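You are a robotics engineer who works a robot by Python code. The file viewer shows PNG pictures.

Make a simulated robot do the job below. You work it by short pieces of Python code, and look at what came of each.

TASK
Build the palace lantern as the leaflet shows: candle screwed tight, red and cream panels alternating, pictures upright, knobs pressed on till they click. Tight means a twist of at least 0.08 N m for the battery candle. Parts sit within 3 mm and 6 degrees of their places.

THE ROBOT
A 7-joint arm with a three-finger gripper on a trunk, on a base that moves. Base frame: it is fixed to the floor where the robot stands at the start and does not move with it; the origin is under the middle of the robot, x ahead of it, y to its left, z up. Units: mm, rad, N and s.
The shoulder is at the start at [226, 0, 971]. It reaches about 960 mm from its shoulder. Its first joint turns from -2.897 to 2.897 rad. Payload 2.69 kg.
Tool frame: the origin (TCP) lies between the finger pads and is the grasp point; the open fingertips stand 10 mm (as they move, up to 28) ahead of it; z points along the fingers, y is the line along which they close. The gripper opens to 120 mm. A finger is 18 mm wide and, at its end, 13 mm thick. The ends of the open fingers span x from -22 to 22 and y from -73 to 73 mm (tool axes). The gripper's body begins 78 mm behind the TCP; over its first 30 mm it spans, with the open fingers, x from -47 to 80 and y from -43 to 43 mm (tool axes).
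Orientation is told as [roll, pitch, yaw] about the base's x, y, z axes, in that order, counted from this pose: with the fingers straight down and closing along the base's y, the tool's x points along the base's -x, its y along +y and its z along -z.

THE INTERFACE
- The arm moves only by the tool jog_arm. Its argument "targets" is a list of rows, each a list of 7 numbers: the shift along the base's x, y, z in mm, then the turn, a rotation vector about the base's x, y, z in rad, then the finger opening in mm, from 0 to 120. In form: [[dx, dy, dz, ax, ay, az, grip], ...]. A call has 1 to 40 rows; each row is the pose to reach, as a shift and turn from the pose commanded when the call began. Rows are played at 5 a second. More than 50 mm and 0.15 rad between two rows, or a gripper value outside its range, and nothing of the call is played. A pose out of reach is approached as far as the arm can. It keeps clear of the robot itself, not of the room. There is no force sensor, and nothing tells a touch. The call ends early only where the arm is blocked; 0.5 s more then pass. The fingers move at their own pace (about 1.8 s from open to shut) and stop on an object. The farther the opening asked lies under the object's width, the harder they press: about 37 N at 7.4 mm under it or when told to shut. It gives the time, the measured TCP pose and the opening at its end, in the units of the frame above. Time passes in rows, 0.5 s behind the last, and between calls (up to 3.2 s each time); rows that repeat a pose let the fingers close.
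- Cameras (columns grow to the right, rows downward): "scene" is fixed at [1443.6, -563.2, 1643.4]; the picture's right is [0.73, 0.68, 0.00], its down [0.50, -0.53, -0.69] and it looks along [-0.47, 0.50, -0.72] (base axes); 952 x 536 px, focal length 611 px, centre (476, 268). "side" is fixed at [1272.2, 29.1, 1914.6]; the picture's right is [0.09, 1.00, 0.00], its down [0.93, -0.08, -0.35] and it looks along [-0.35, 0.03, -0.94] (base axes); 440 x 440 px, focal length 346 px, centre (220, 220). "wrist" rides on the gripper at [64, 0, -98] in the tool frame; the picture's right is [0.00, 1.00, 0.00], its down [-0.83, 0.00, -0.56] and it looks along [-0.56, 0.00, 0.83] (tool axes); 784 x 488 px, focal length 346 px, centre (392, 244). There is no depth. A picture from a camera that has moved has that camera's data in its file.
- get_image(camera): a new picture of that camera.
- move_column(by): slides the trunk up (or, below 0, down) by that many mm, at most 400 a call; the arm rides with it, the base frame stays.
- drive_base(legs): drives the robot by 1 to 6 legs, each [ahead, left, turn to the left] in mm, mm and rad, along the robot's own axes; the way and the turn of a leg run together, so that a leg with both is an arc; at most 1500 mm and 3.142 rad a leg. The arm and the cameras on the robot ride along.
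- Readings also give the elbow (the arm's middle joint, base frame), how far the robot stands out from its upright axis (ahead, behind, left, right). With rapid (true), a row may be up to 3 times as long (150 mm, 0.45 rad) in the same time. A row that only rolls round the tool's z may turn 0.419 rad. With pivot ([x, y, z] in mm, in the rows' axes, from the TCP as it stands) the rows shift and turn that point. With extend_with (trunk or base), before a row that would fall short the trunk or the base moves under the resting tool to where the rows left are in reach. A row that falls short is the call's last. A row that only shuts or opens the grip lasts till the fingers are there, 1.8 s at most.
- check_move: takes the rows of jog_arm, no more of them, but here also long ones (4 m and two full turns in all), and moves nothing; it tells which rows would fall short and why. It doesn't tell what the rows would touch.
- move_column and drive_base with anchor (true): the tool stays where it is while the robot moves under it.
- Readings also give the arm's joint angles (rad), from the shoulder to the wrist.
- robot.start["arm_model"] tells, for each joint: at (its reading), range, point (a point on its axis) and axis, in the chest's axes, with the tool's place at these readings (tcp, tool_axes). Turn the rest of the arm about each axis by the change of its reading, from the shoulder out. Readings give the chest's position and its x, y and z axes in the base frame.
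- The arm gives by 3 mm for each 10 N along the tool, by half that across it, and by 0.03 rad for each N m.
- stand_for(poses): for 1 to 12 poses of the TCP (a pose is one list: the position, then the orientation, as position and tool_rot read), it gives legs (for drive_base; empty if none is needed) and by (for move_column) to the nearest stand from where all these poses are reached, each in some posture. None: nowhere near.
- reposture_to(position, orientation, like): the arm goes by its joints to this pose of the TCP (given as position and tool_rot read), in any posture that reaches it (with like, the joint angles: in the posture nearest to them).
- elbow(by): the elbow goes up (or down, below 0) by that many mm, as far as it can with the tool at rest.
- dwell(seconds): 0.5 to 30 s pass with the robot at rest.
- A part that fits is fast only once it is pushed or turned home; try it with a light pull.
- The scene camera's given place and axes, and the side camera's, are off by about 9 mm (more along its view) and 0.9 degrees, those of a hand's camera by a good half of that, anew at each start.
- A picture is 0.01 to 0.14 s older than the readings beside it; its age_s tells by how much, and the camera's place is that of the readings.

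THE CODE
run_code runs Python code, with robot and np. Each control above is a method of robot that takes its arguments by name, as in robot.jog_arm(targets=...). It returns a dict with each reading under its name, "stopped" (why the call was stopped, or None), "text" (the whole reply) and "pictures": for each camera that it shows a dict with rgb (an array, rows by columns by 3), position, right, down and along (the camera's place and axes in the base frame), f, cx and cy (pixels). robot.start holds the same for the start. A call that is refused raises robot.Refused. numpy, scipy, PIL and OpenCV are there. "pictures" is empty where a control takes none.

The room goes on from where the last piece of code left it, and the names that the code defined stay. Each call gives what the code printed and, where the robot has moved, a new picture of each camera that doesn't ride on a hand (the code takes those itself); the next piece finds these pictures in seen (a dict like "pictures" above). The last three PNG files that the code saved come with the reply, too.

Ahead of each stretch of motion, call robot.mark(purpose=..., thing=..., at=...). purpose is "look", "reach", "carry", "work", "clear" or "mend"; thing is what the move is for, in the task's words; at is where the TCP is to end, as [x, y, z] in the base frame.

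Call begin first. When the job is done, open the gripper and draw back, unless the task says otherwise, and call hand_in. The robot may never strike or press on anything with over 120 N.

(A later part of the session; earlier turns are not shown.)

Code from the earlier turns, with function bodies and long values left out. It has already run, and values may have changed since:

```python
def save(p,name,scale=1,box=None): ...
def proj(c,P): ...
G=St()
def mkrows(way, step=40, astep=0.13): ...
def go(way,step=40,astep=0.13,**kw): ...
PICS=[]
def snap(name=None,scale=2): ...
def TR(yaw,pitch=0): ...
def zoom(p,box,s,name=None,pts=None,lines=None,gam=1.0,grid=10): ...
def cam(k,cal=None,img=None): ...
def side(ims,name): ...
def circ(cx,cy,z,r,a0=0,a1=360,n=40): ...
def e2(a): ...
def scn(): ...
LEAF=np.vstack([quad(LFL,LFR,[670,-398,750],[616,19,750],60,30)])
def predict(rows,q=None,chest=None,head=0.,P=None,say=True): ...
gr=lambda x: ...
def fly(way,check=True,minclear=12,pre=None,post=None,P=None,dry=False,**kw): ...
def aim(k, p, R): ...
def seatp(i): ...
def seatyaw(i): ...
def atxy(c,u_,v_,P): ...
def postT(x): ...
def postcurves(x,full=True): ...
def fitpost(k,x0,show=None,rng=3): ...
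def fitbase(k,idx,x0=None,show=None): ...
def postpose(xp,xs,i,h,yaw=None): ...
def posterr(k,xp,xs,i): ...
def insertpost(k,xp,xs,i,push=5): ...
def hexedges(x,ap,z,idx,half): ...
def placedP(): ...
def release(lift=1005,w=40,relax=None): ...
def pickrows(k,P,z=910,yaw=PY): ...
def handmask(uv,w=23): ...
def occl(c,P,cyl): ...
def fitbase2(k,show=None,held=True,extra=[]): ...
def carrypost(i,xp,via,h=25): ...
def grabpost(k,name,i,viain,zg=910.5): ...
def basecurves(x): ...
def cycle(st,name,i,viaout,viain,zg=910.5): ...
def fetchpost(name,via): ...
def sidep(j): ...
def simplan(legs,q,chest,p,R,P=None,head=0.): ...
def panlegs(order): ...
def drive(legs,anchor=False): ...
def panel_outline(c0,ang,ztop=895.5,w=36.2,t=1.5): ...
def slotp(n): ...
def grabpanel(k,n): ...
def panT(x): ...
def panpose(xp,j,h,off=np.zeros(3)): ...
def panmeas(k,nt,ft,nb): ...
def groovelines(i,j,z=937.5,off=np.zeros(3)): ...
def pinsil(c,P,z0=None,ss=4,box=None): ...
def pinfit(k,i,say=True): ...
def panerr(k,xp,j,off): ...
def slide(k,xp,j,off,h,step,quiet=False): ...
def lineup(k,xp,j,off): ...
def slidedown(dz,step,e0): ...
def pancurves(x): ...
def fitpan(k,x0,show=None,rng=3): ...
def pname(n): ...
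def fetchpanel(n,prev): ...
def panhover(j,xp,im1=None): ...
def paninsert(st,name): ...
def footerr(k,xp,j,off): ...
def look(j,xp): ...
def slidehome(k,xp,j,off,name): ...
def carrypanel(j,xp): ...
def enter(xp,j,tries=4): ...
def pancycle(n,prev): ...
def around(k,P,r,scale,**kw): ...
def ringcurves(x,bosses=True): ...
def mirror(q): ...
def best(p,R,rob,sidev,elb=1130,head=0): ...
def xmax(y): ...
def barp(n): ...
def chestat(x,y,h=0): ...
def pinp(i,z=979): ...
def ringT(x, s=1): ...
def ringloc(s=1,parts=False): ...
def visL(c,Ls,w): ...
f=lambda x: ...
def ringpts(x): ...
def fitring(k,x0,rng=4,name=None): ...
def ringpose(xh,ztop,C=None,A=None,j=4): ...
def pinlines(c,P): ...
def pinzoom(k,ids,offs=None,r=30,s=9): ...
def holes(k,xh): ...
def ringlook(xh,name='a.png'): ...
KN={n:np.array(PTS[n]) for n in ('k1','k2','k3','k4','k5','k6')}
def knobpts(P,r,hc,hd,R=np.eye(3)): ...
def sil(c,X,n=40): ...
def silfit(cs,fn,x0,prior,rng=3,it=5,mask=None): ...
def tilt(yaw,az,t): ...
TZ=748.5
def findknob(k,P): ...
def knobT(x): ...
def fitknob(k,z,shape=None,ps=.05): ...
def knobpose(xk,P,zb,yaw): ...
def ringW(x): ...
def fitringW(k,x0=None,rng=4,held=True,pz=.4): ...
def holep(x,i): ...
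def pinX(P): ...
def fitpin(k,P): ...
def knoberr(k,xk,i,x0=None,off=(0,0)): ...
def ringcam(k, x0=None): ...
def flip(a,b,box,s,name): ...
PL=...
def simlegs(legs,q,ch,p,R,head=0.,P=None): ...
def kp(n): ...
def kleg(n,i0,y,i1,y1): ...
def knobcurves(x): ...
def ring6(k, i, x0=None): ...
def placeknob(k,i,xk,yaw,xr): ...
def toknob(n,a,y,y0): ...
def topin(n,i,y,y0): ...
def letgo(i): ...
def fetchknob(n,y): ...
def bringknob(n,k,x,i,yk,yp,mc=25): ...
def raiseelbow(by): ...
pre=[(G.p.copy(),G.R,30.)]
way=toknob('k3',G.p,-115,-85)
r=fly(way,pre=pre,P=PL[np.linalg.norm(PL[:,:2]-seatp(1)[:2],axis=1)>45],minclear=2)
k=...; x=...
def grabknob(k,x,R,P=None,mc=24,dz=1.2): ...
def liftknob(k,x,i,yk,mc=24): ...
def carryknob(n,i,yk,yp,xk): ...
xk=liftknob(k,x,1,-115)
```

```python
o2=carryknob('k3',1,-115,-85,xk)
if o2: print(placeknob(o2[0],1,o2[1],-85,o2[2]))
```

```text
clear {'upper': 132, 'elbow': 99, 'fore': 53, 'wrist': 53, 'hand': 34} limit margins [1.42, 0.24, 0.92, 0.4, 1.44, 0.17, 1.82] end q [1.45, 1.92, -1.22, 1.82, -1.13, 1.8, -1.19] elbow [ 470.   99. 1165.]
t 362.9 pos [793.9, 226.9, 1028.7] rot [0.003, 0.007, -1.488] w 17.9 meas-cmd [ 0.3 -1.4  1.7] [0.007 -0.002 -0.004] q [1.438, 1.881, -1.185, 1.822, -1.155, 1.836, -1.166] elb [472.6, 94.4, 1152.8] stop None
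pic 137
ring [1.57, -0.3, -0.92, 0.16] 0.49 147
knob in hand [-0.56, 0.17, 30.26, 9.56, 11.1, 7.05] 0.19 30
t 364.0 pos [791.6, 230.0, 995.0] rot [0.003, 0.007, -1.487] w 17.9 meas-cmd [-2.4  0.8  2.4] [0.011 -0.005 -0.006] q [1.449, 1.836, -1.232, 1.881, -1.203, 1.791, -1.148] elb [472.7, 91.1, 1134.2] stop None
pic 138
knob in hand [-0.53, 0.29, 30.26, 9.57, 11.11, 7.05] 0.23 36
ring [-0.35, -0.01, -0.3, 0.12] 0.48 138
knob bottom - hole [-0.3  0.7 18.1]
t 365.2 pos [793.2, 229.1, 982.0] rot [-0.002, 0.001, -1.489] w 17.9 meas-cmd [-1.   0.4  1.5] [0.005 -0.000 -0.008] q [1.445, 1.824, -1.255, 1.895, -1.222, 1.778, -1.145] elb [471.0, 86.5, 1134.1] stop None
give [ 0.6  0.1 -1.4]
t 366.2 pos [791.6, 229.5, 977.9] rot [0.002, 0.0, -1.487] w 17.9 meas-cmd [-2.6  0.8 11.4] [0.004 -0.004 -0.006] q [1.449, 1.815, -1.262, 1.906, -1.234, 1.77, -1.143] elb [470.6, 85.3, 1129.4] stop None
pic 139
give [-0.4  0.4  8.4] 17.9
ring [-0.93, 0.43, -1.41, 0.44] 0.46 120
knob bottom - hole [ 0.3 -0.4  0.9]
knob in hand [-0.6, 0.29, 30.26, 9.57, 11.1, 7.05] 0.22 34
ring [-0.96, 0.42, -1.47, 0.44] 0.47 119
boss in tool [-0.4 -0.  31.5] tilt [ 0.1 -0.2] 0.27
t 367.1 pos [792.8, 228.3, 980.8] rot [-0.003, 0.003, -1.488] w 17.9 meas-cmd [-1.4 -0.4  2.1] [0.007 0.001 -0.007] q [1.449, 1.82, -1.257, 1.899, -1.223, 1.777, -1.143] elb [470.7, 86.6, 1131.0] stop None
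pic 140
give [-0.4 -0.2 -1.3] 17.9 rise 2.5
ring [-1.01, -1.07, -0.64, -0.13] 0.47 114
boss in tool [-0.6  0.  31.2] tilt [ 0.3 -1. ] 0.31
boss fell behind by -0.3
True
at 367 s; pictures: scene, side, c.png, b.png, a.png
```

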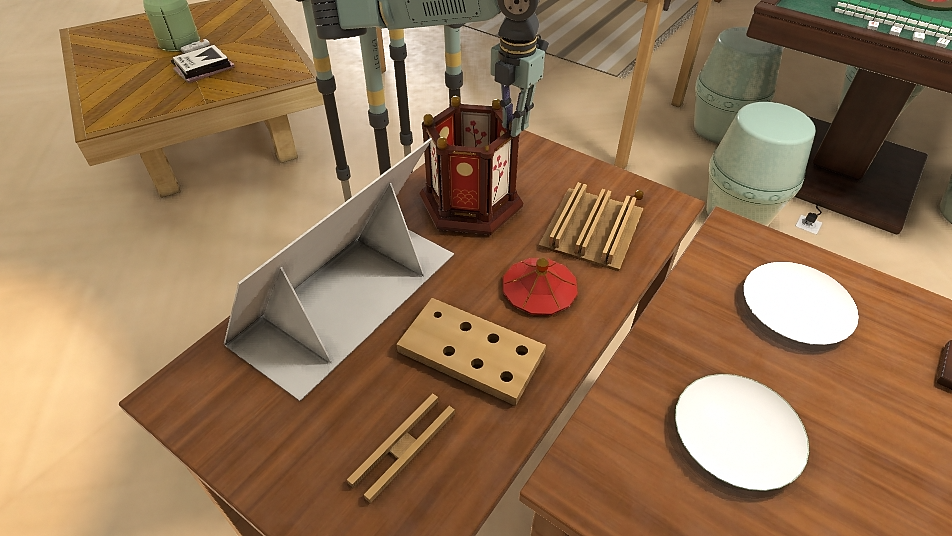

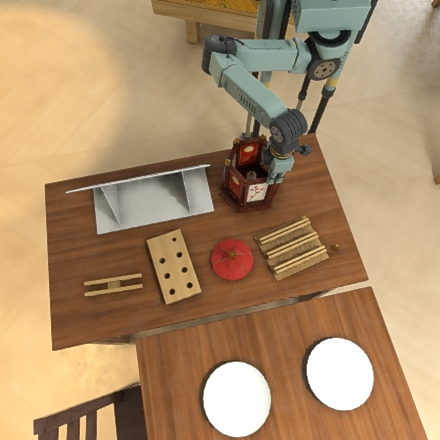

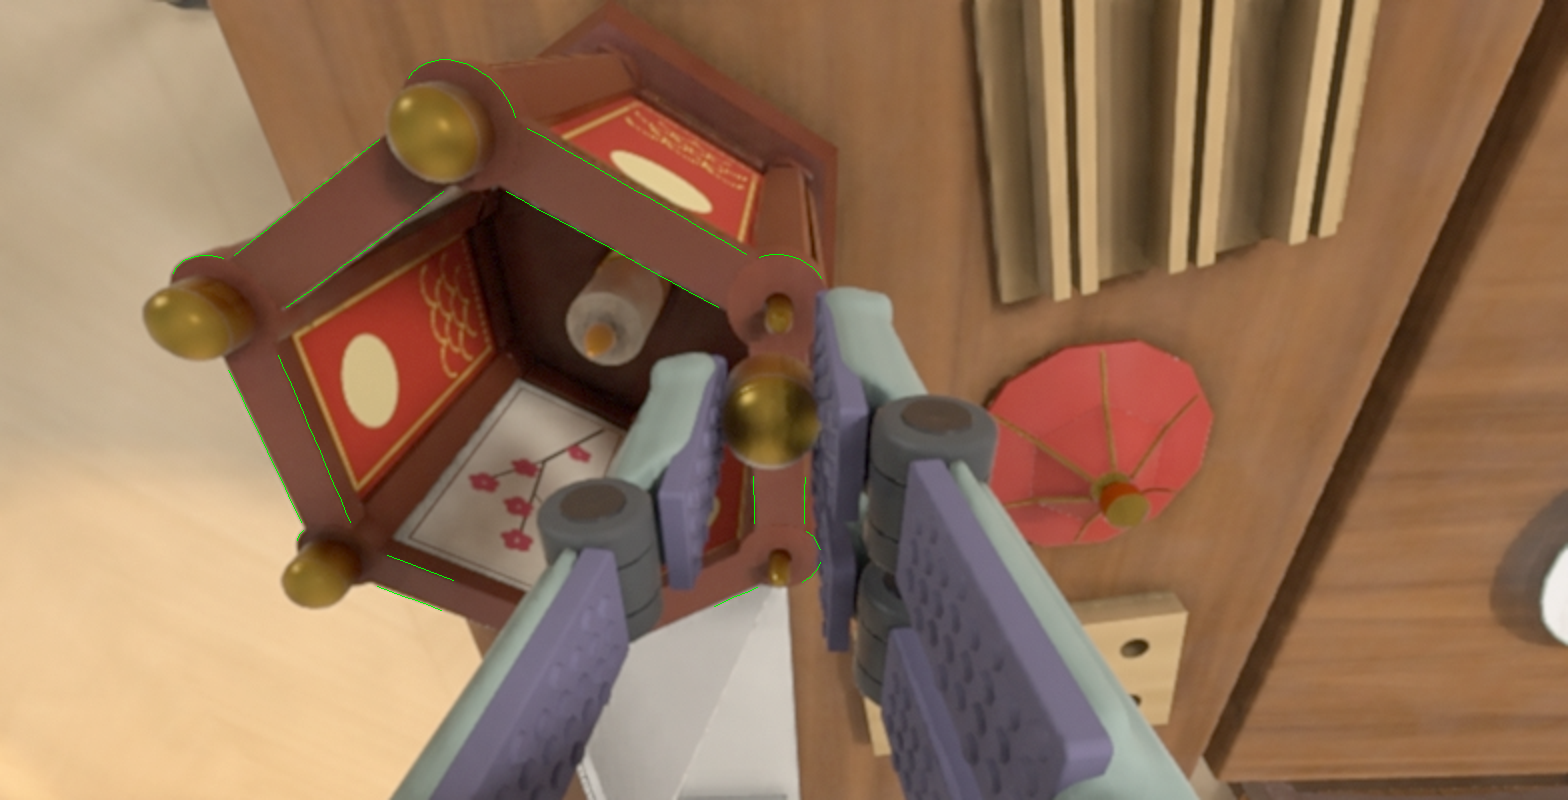

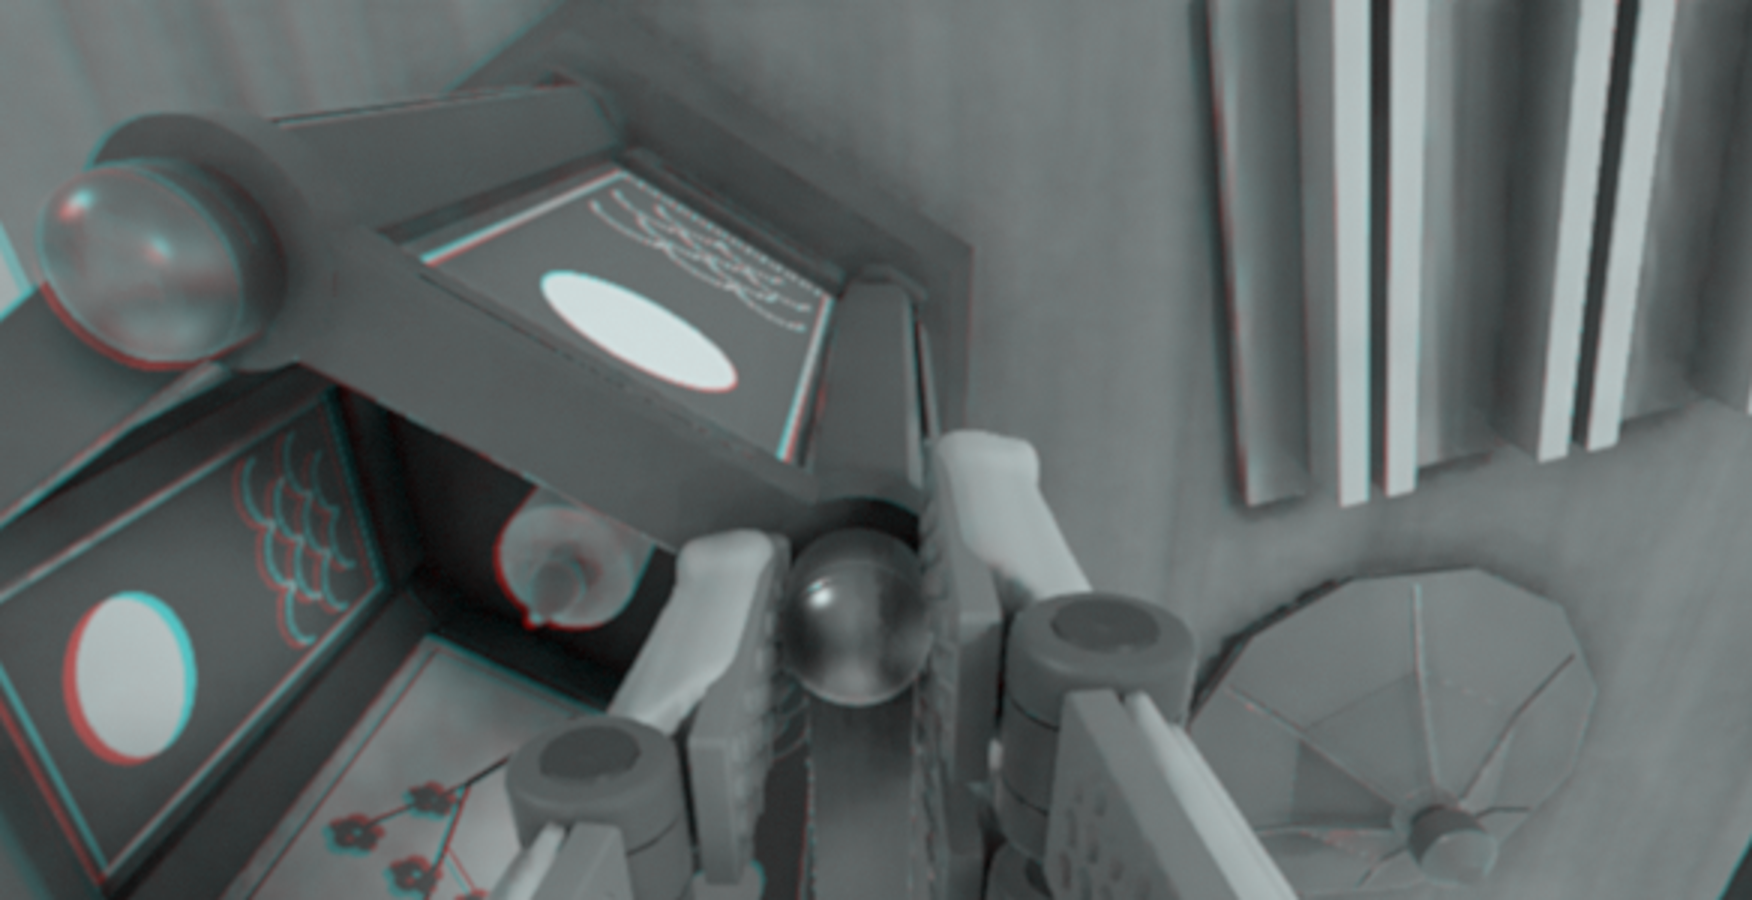

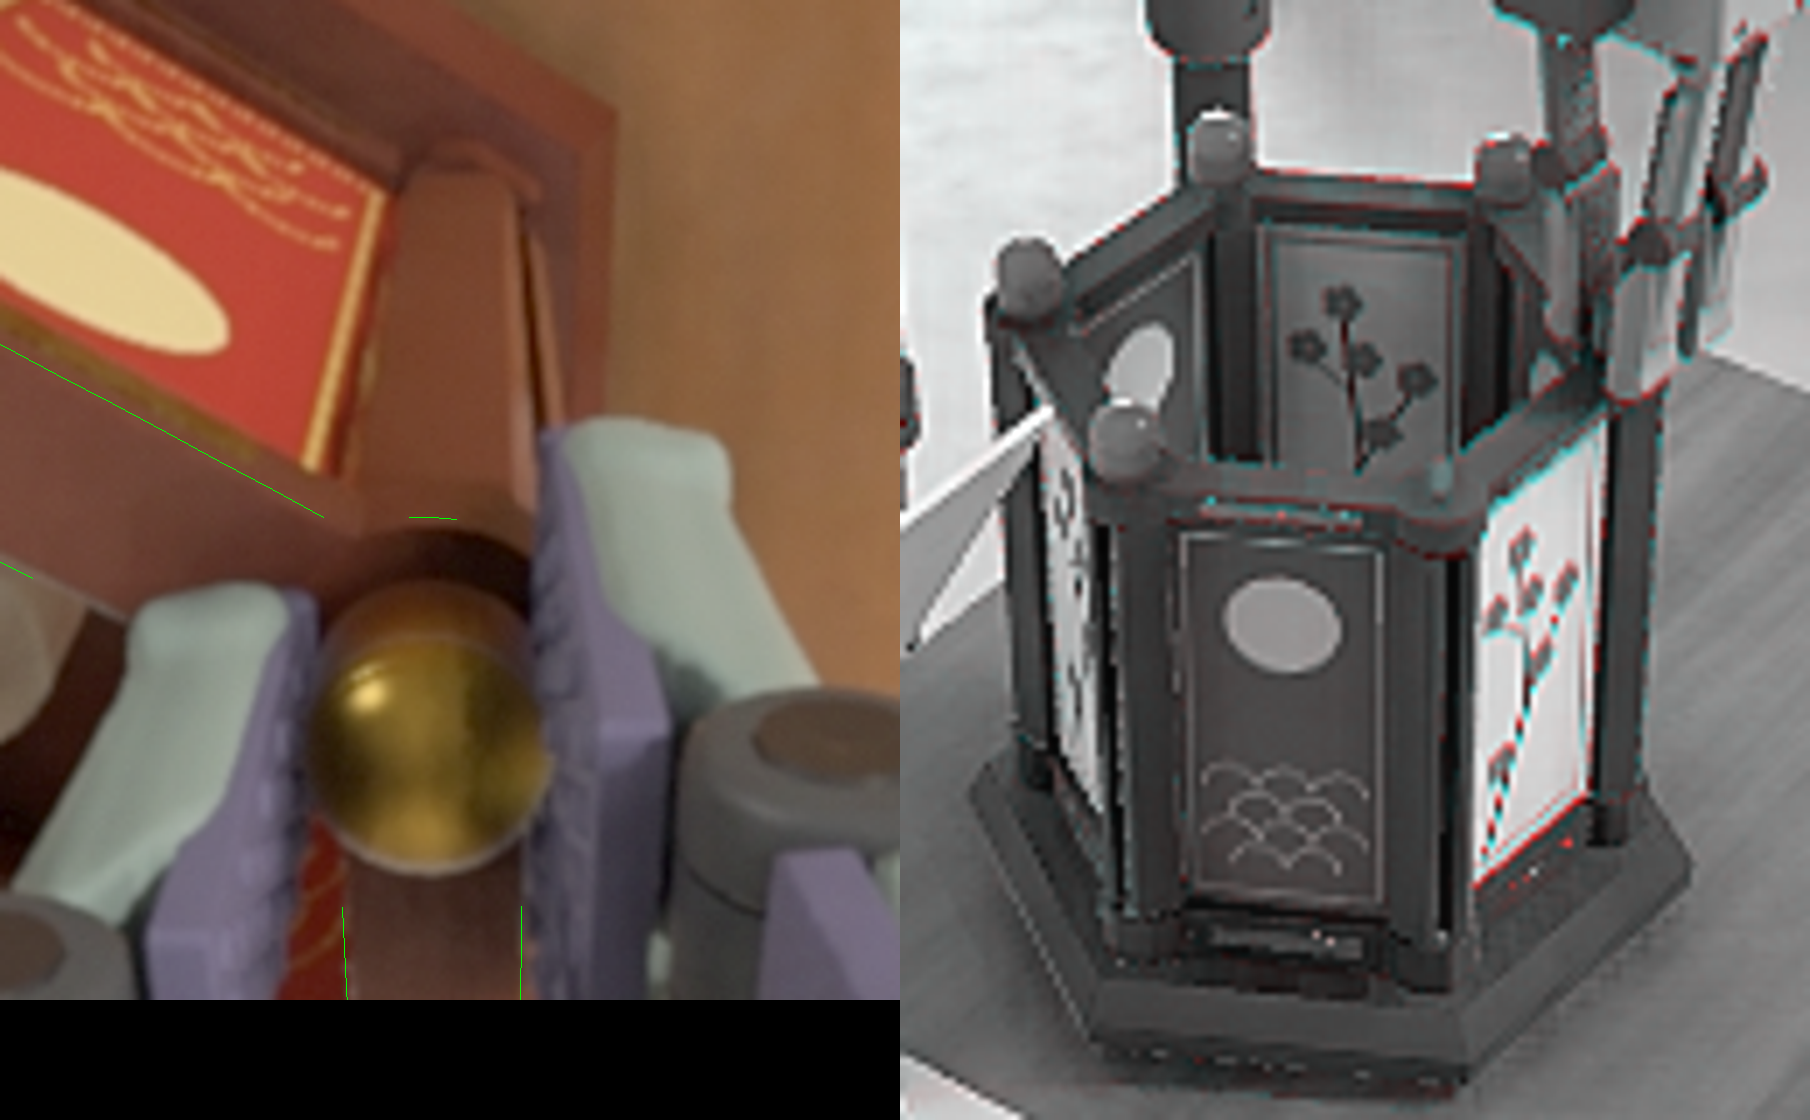

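```python
if letgo(1):
    o=fetchknob('k4',-85)
    if o:
        k,x=o;G.imk.save('a.png');save(PICS[k],'b.png',1.5);predict(mkrows([(kp('k4'),None,None)],step=22),P=PL)
```

```text
t 367.8 pos [792.6, 229.0, 978.4] rot [-0.001, 0.003, -1.487] w 17.9 meas-cmd [-1.6  0.3  6.2] [0.007 -0.001 -0.006] q [1.449, 1.817, -1.26, 1.904, -1.23, 1.773, -1.141] elb [472.2, 88.9, 1132.9] stop None
give [-0.   0.   3.3]
clear {'upper': 271, 'elbow': 238, 'fore': 186, 'wrist': 162, 'hand': 146} limit margins [1.4, 0.26, 1.27, 0.66, 1.64, 0.25, 1.82] end q [1.46, 1.91, -1.26, 1.86, -1.16, 1.75, -1.18] elbow [ 468.   96. 1161.]
t 369.4 pos [793.0, 228.5, 1008.0] rot [-0.001, 0.003, -1.487] w 30.9 meas-cmd [-1.2 -0.2  4. ] [0.007 -0.001 -0.006] q [1.44, 1.854, -1.216, 1.861, -1.187, 1.813, -1.152] elb [472.7, 87.8, 1144.5] stop None
clear {'upper': 66, 'elbow': 53, 'fore': 73, 'wrist': 119, 'hand': 19} limit margins [1.43, 0.22, 0.95, 0.72, 1.44, 0.21, 1.84] end q [0.68, 1.72, -1.62, 1.48, -1.42, 1.54, -0.88] elbow [ 699.  226. 1083.]
t 372.4 pos [978.4, 453.2, 843.7] rot [0.0, 0.006, -1.49] w 30.9 meas-cmd [-1.6  0.2  2.2] [0.006 0.001 -0.006] q [0.681, 1.728, -1.618, 1.477, -1.407, 1.536, -0.88] elb [696.6, 224.4, 1087.6] stop None
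pic 141
knob [980.3 452.1   9.2  10.5   7. ] 0.27 43
clear {'upper': 44, 'elbow': 23, 'fore': 42, 'wrist': 230, 'hand': 213} limit margins [2.18, 0.45, 0.87, 1.08, 1.38, 0.49, 2.12] end q [0.67, 1.65, -1.7, 1.49, -1.48, 1.45, -0.87] elbow [ 702.  225. 1055.]
at 372 s; pictures: scene, side, a.png, b.png
```

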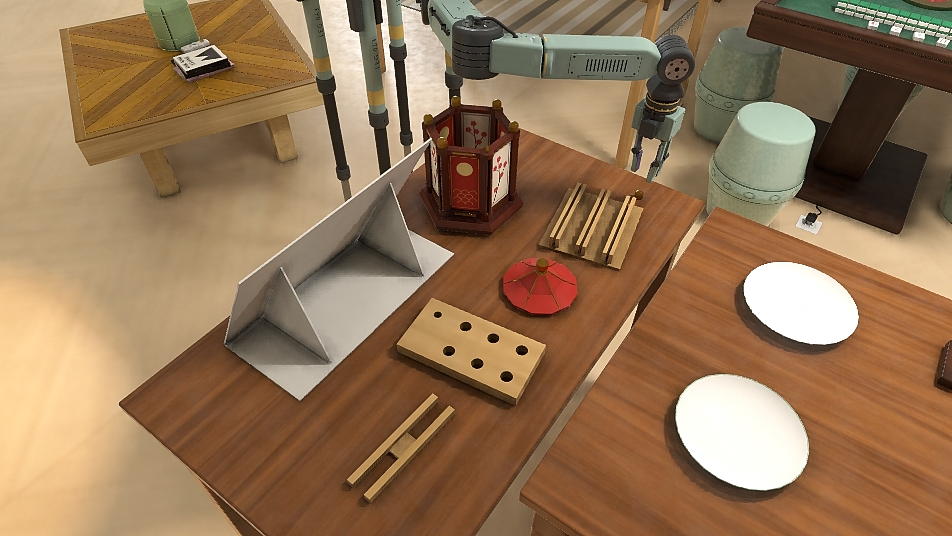

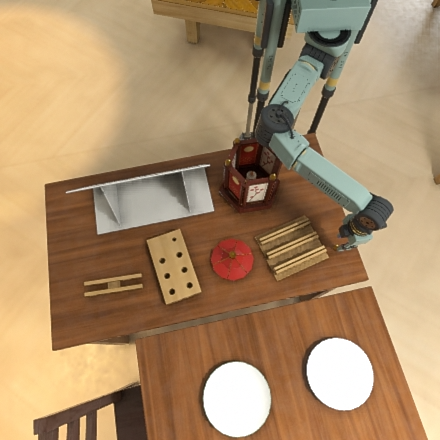

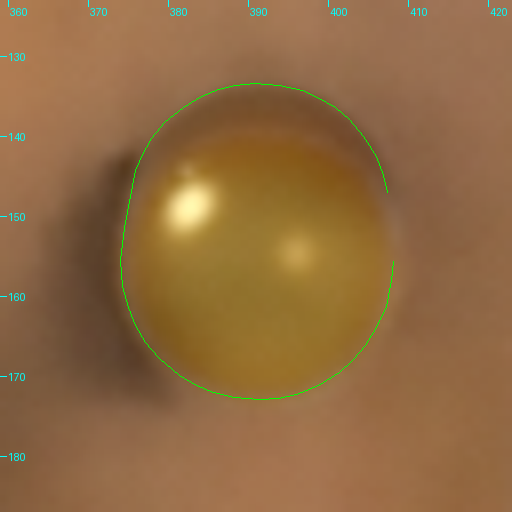

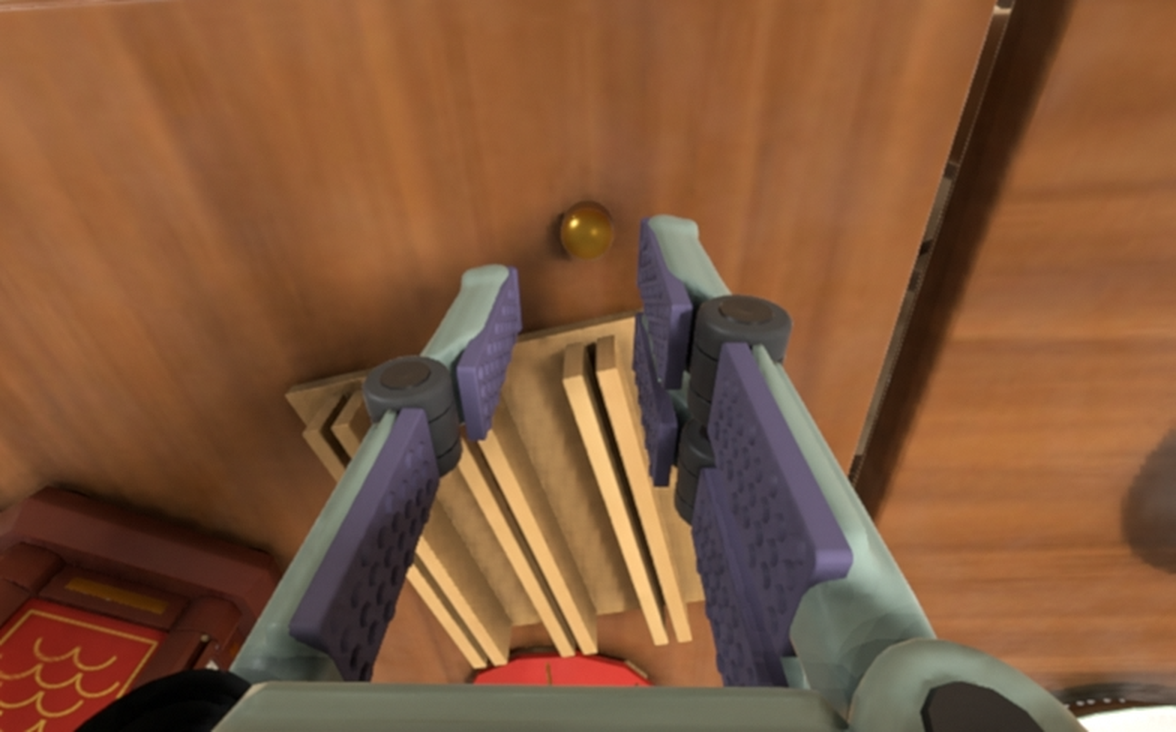

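```python
raiseelbow(42)
snap();k=len(PICS)-1;x=findknob(k,kp('k4'));x[:2]+=0.3*e2(-85)[:2]*(x[2]<9.35)
xk=liftknob(k,x,0,-85,mc=30)
if xk is not None:
    o2=carryknob('k4',0,-85,-85,xk)
    if o2: print(placeknob(o2[0],0,o2[1],-85,o2[2]))
```

```text
t 373.2 pos [978.8, 452.5, 845.1] rot [0.002, 0.004, -1.49] w 30.9 meas-cmd [-1.2 -0.5  3.6] [0.004 -0.002 -0.006] q [0.667, 1.855, -1.759, 1.48, -1.264, 1.412, -0.909] elb [692.8, 234.2, 1124.7] stop None
pic 142
knob [980.5 451.1   9.2  10.9   7. ] 0.25 42
clear {'upper': 78, 'elbow': 52, 'fore': 73, 'wrist': 230, 'hand': 213} limit margins [2.2, 0.32, 0.71, 1.09, 1.52, 0.61, 2.09] end q [0.64, 1.77, -1.86, 1.47, -1.34, 1.32, -0.91] elbow [ 704.  237. 1094.]
t 375.1 pos [981.8, 451.3, 777.6] rot [0.001, 0.003, -1.481] w 18.0 meas-cmd [-0.1  0.6  3.1] [0.007 -0.002 -0.000] q [0.648, 1.78, -1.85, 1.478, -1.328, 1.316, -0.909] elb [699.5, 236.4, 1093.7] stop None
pic 143
knob in hand [-1.67, 0.27, 29.64, 9.6, 11.11, 7.05] 0.25 36
t 376.1 pos [979.2, 450.4, 800.2] rot [0.001, 0.005, -1.481] w 18.0 meas-cmd [-2.7 -0.3  3.7] [0.009 -0.002 -0.000] q [0.656, 1.806, -1.824, 1.482, -1.304, 1.342, -0.915] elb [696.0, 232.3, 1105.4] stop None
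pic 144
knob in hand [-1.56, 0.25, 29.64, 9.58, 11.11, 7.05] 0.23 32
clear {'upper': 90, 'elbow': 69, 'fore': 92, 'wrist': 126, 'hand': 34} limit margins [1.36, 0.18, 0.75, 0.92, 1.57, 0.18, 1.57] end q [1.5, 1.94, -1.29, 1.65, -1.17, 1.8, -1.43] elbow [ 455.   97. 1167.]
t 379.7 pos [799.2, 144.5, 1028.2] rot [0.005, 0.005, -1.489] w 18.0 meas-cmd [-1.7  0.9  1.2] [0.005 -0.005 -0.005] q [1.501, 1.929, -1.286, 1.644, -1.176, 1.803, -1.426] elb [451.6, 94.8, 1166.6] stop None
pic 145
ring [-0.25, 0.24, -0.98, -0.25] 0.3 91
knob in hand [-1.56, 0.54, 29.64, 9.44, 11.09, 7.05] 0.26 39
t 380.6 pos [801.5, 145.3, 993.7] rot [0.004, 0.005, -1.482] w 18.0 meas-cmd [0.1 0.6 1.6] [0.009 -0.006 -0.001] q [1.511, 1.885, -1.325, 1.703, -1.218, 1.756, -1.412] elb [451.6, 90.5, 1150.9] stop None
pic 146
knob in hand [-1.34, 0.4, 29.64, 9.53, 11.1, 7.05] 0.24 38
ring [0.52, 1.21, -1.22, -0.02] 0.28 73
knob bottom - hole [ 0.1 -0.5 17.9]
t 381.5 pos [800.9, 145.4, 982.7] rot [0.002, 0.006, -1.482] w 18.0 meas-cmd [-0.4  0.3  2.5] [0.009 -0.004 -0.001] q [1.513, 1.869, -1.339, 1.719, -1.232, 1.74, -1.405] elb [450.4, 86.7, 1142.5] stop None
give [ 0.1 -0.5  0.4]
t 382.5 pos [799.2, 145.4, 976.5] rot [0.006, 0.001, -1.482] w 18.0 meas-cmd [-2.1  0.3 10.3] [0.005 -0.009 -0.001] q [1.515, 1.861, -1.347, 1.73, -1.244, 1.73, -1.401] elb [448.3, 83.9, 1143.1] stop None
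pic 147
give [-1.6 -0.8  8.9] 18.0
ring [-0.95, 0.92, -0.58, 0.15] 0.28 59
knob bottom - hole [-0.2 -0.9  0.6]
knob in hand [-1.39, 0.31, 29.64, 9.52, 11.09, 7.05] 0.28 36
ring [-0.95, 0.86, -0.63, 0.11] 0.26 59
boss in tool [-1.4  0.6 29.2] tilt [ 1.3 -0.7] 0.23
t 383.8 pos [799.8, 145.5, 980.0] rot [0.005, 0.003, -1.482] w 18.0 meas-cmd [-1.5  0.4  1.1] [0.007 -0.008 -0.001] q [1.517, 1.866, -1.34, 1.726, -1.236, 1.737, -1.403] elb [448.4, 87.6, 1143.5] stop None
pic 148
give [-1.4 -0.6 -0.7] 18.0 rise 3.1
ring [-0.86, -0.62, -0.6, -0.74] 0.21 54
boss in tool [-1.6  0.6 30.2] tilt [ 0.3 -1.3] 0.23
boss fell behind by 1.0
True
at 384 s; pictures: scene, side, c.png, b.png, a.png
```

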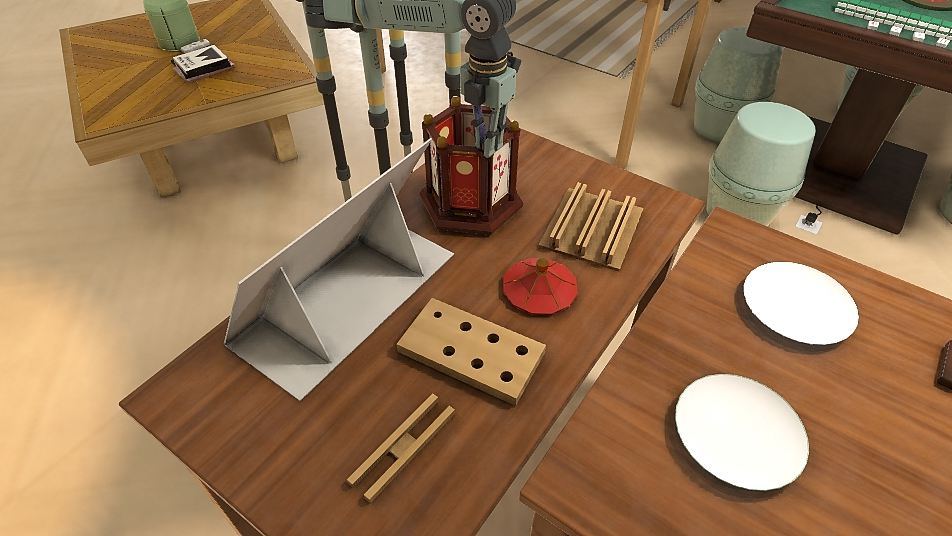

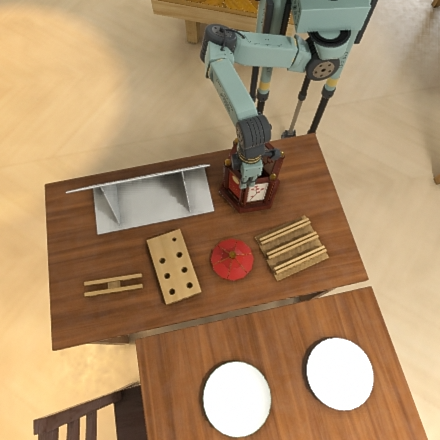

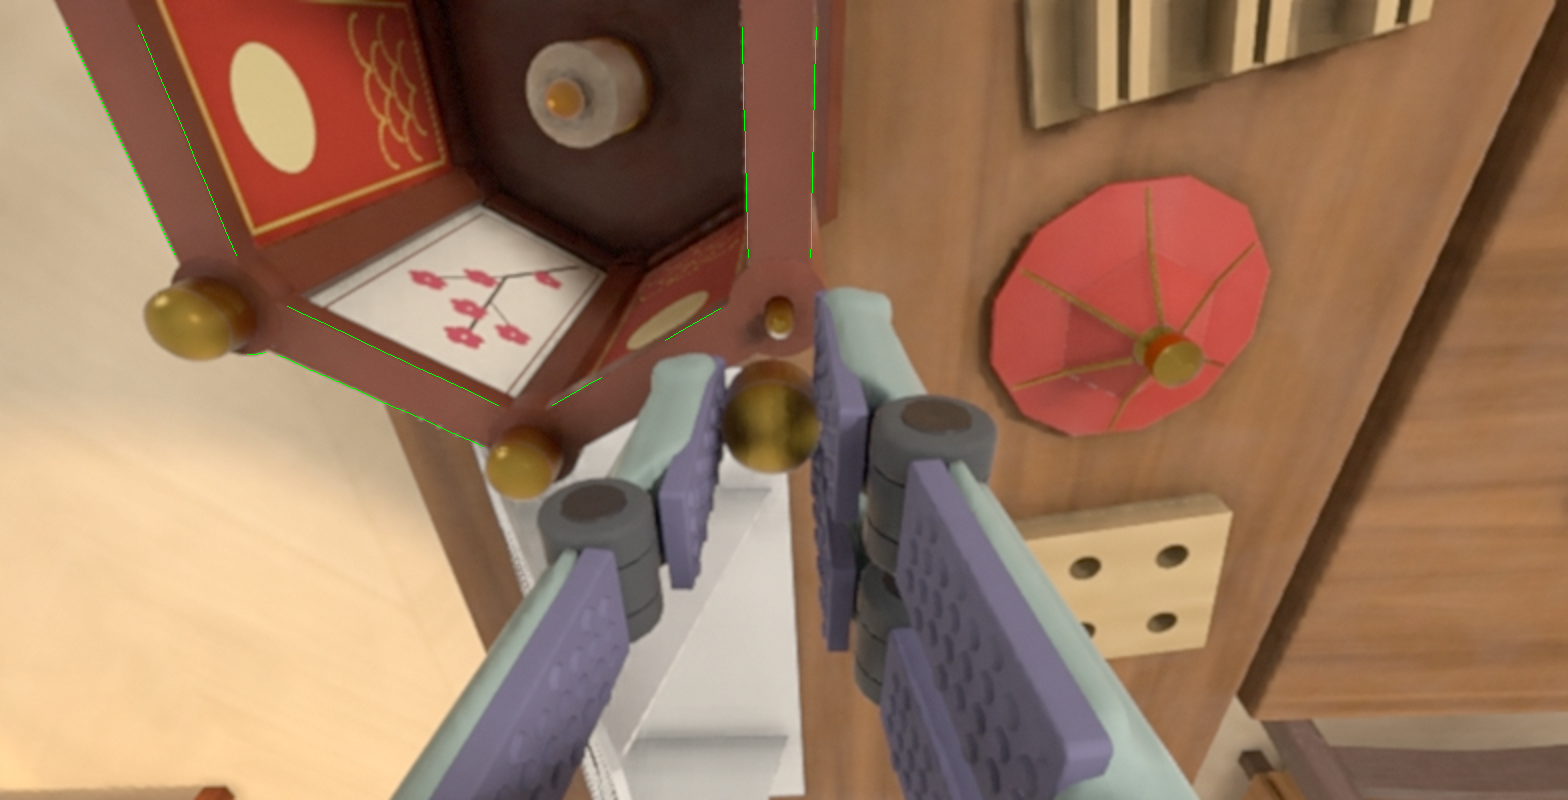

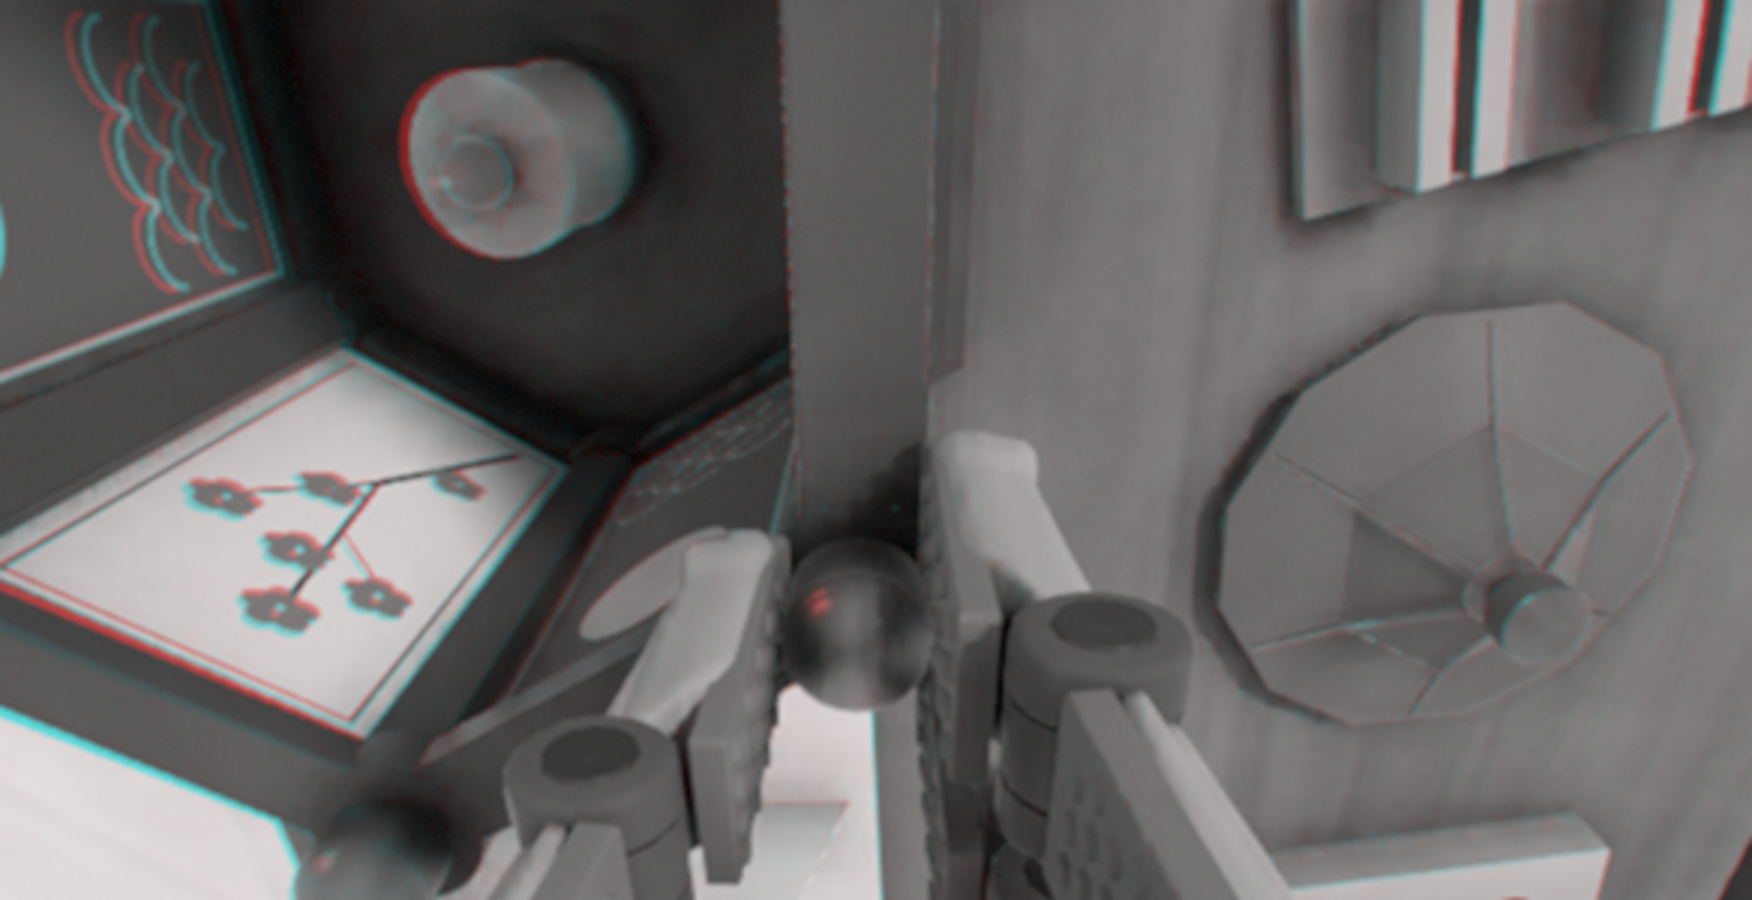

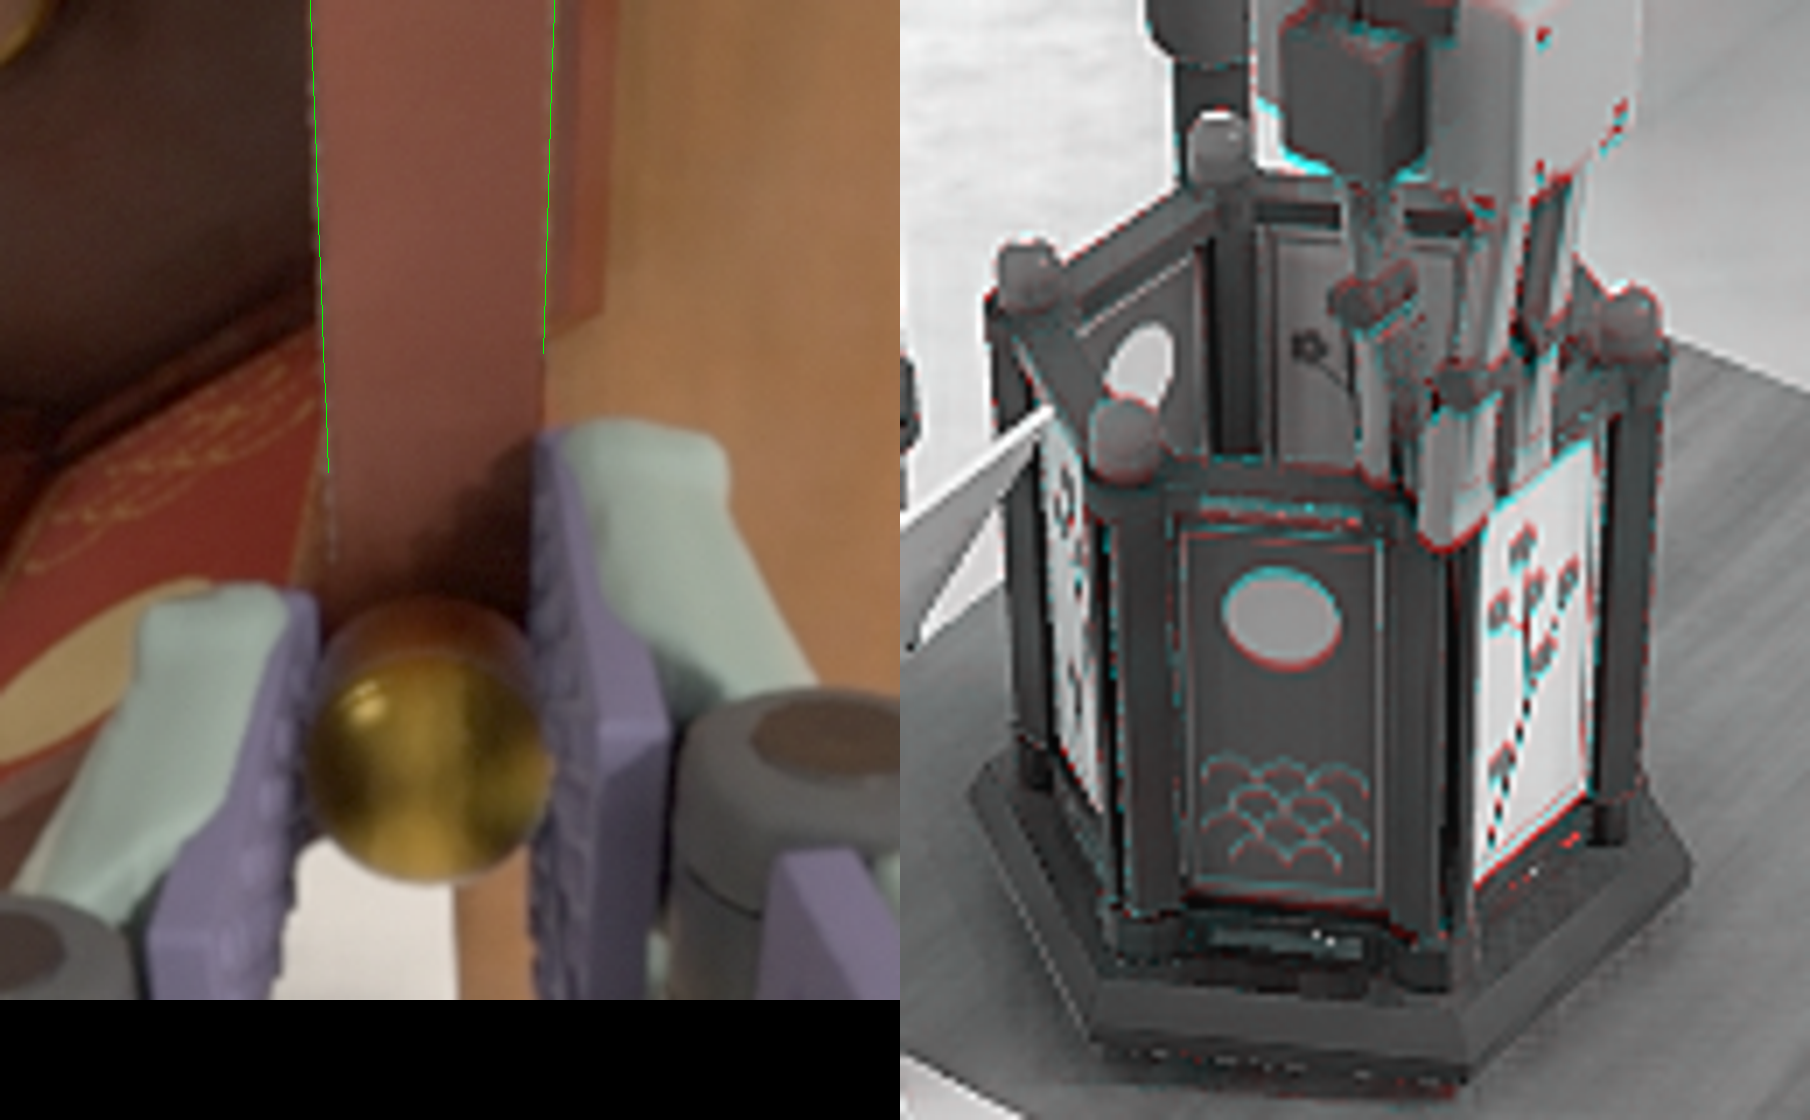

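```python
rc=np.array([993,92,790.]);L=[]
for k in range(len(PICS)):
    c=cam(k);u=proj(c,np.vstack([circ(993,92,765,60,n=7),[[993,92,830]]]));d=(rc-c['position'])@c['along']
    if d>0 and (u[:,0]>0).all() and (u[:,0]<784).all() and (u[:,1]>0).all() and (u[:,1]<450).all() and handmask(u,PICS[k]['w']).mean()<.2:
        v=rc-c['position'];L.append((round(np.linalg.norm(v)),k,round(np.degrees(np.arccos(-v[2]/np.linalg.norm(v))))))
print(sorted(L))
side([around(147,rc,95,5,gam=.7),around(138,rc,80,6,gam=.7)],'a.png')
side([around('sc',rc,48,10,gam=.7),around(47,rc,55,9,gam=.7)],'b.png')
lo=sorted(L,key=lambda t:-t[2])[:2];side([around(t[1],rc,int(40000/t[0]),900/(2*int(40000/t[0])),gam=.7) for t in lo],'c.png');print(lo)
```

```text
[(350, 89, 46), (364, 147, 39), (365, 10, 61), (366, 148, 38), (376, 146, 37), (401, 132, 45), (404, 133, 45), (405, 145, 34), (414, 131, 43), (440, 130, 40), (453, 88, 34), (459, 87, 33), (464, 86, 33), (467, 33, 55), (527, 52, 45), (540, 51, 44), (567, 47, 55)]
[(365, 10, 61), (467, 33, 55)]
at 384 s; pictures: a.png, b.png, c.png
```

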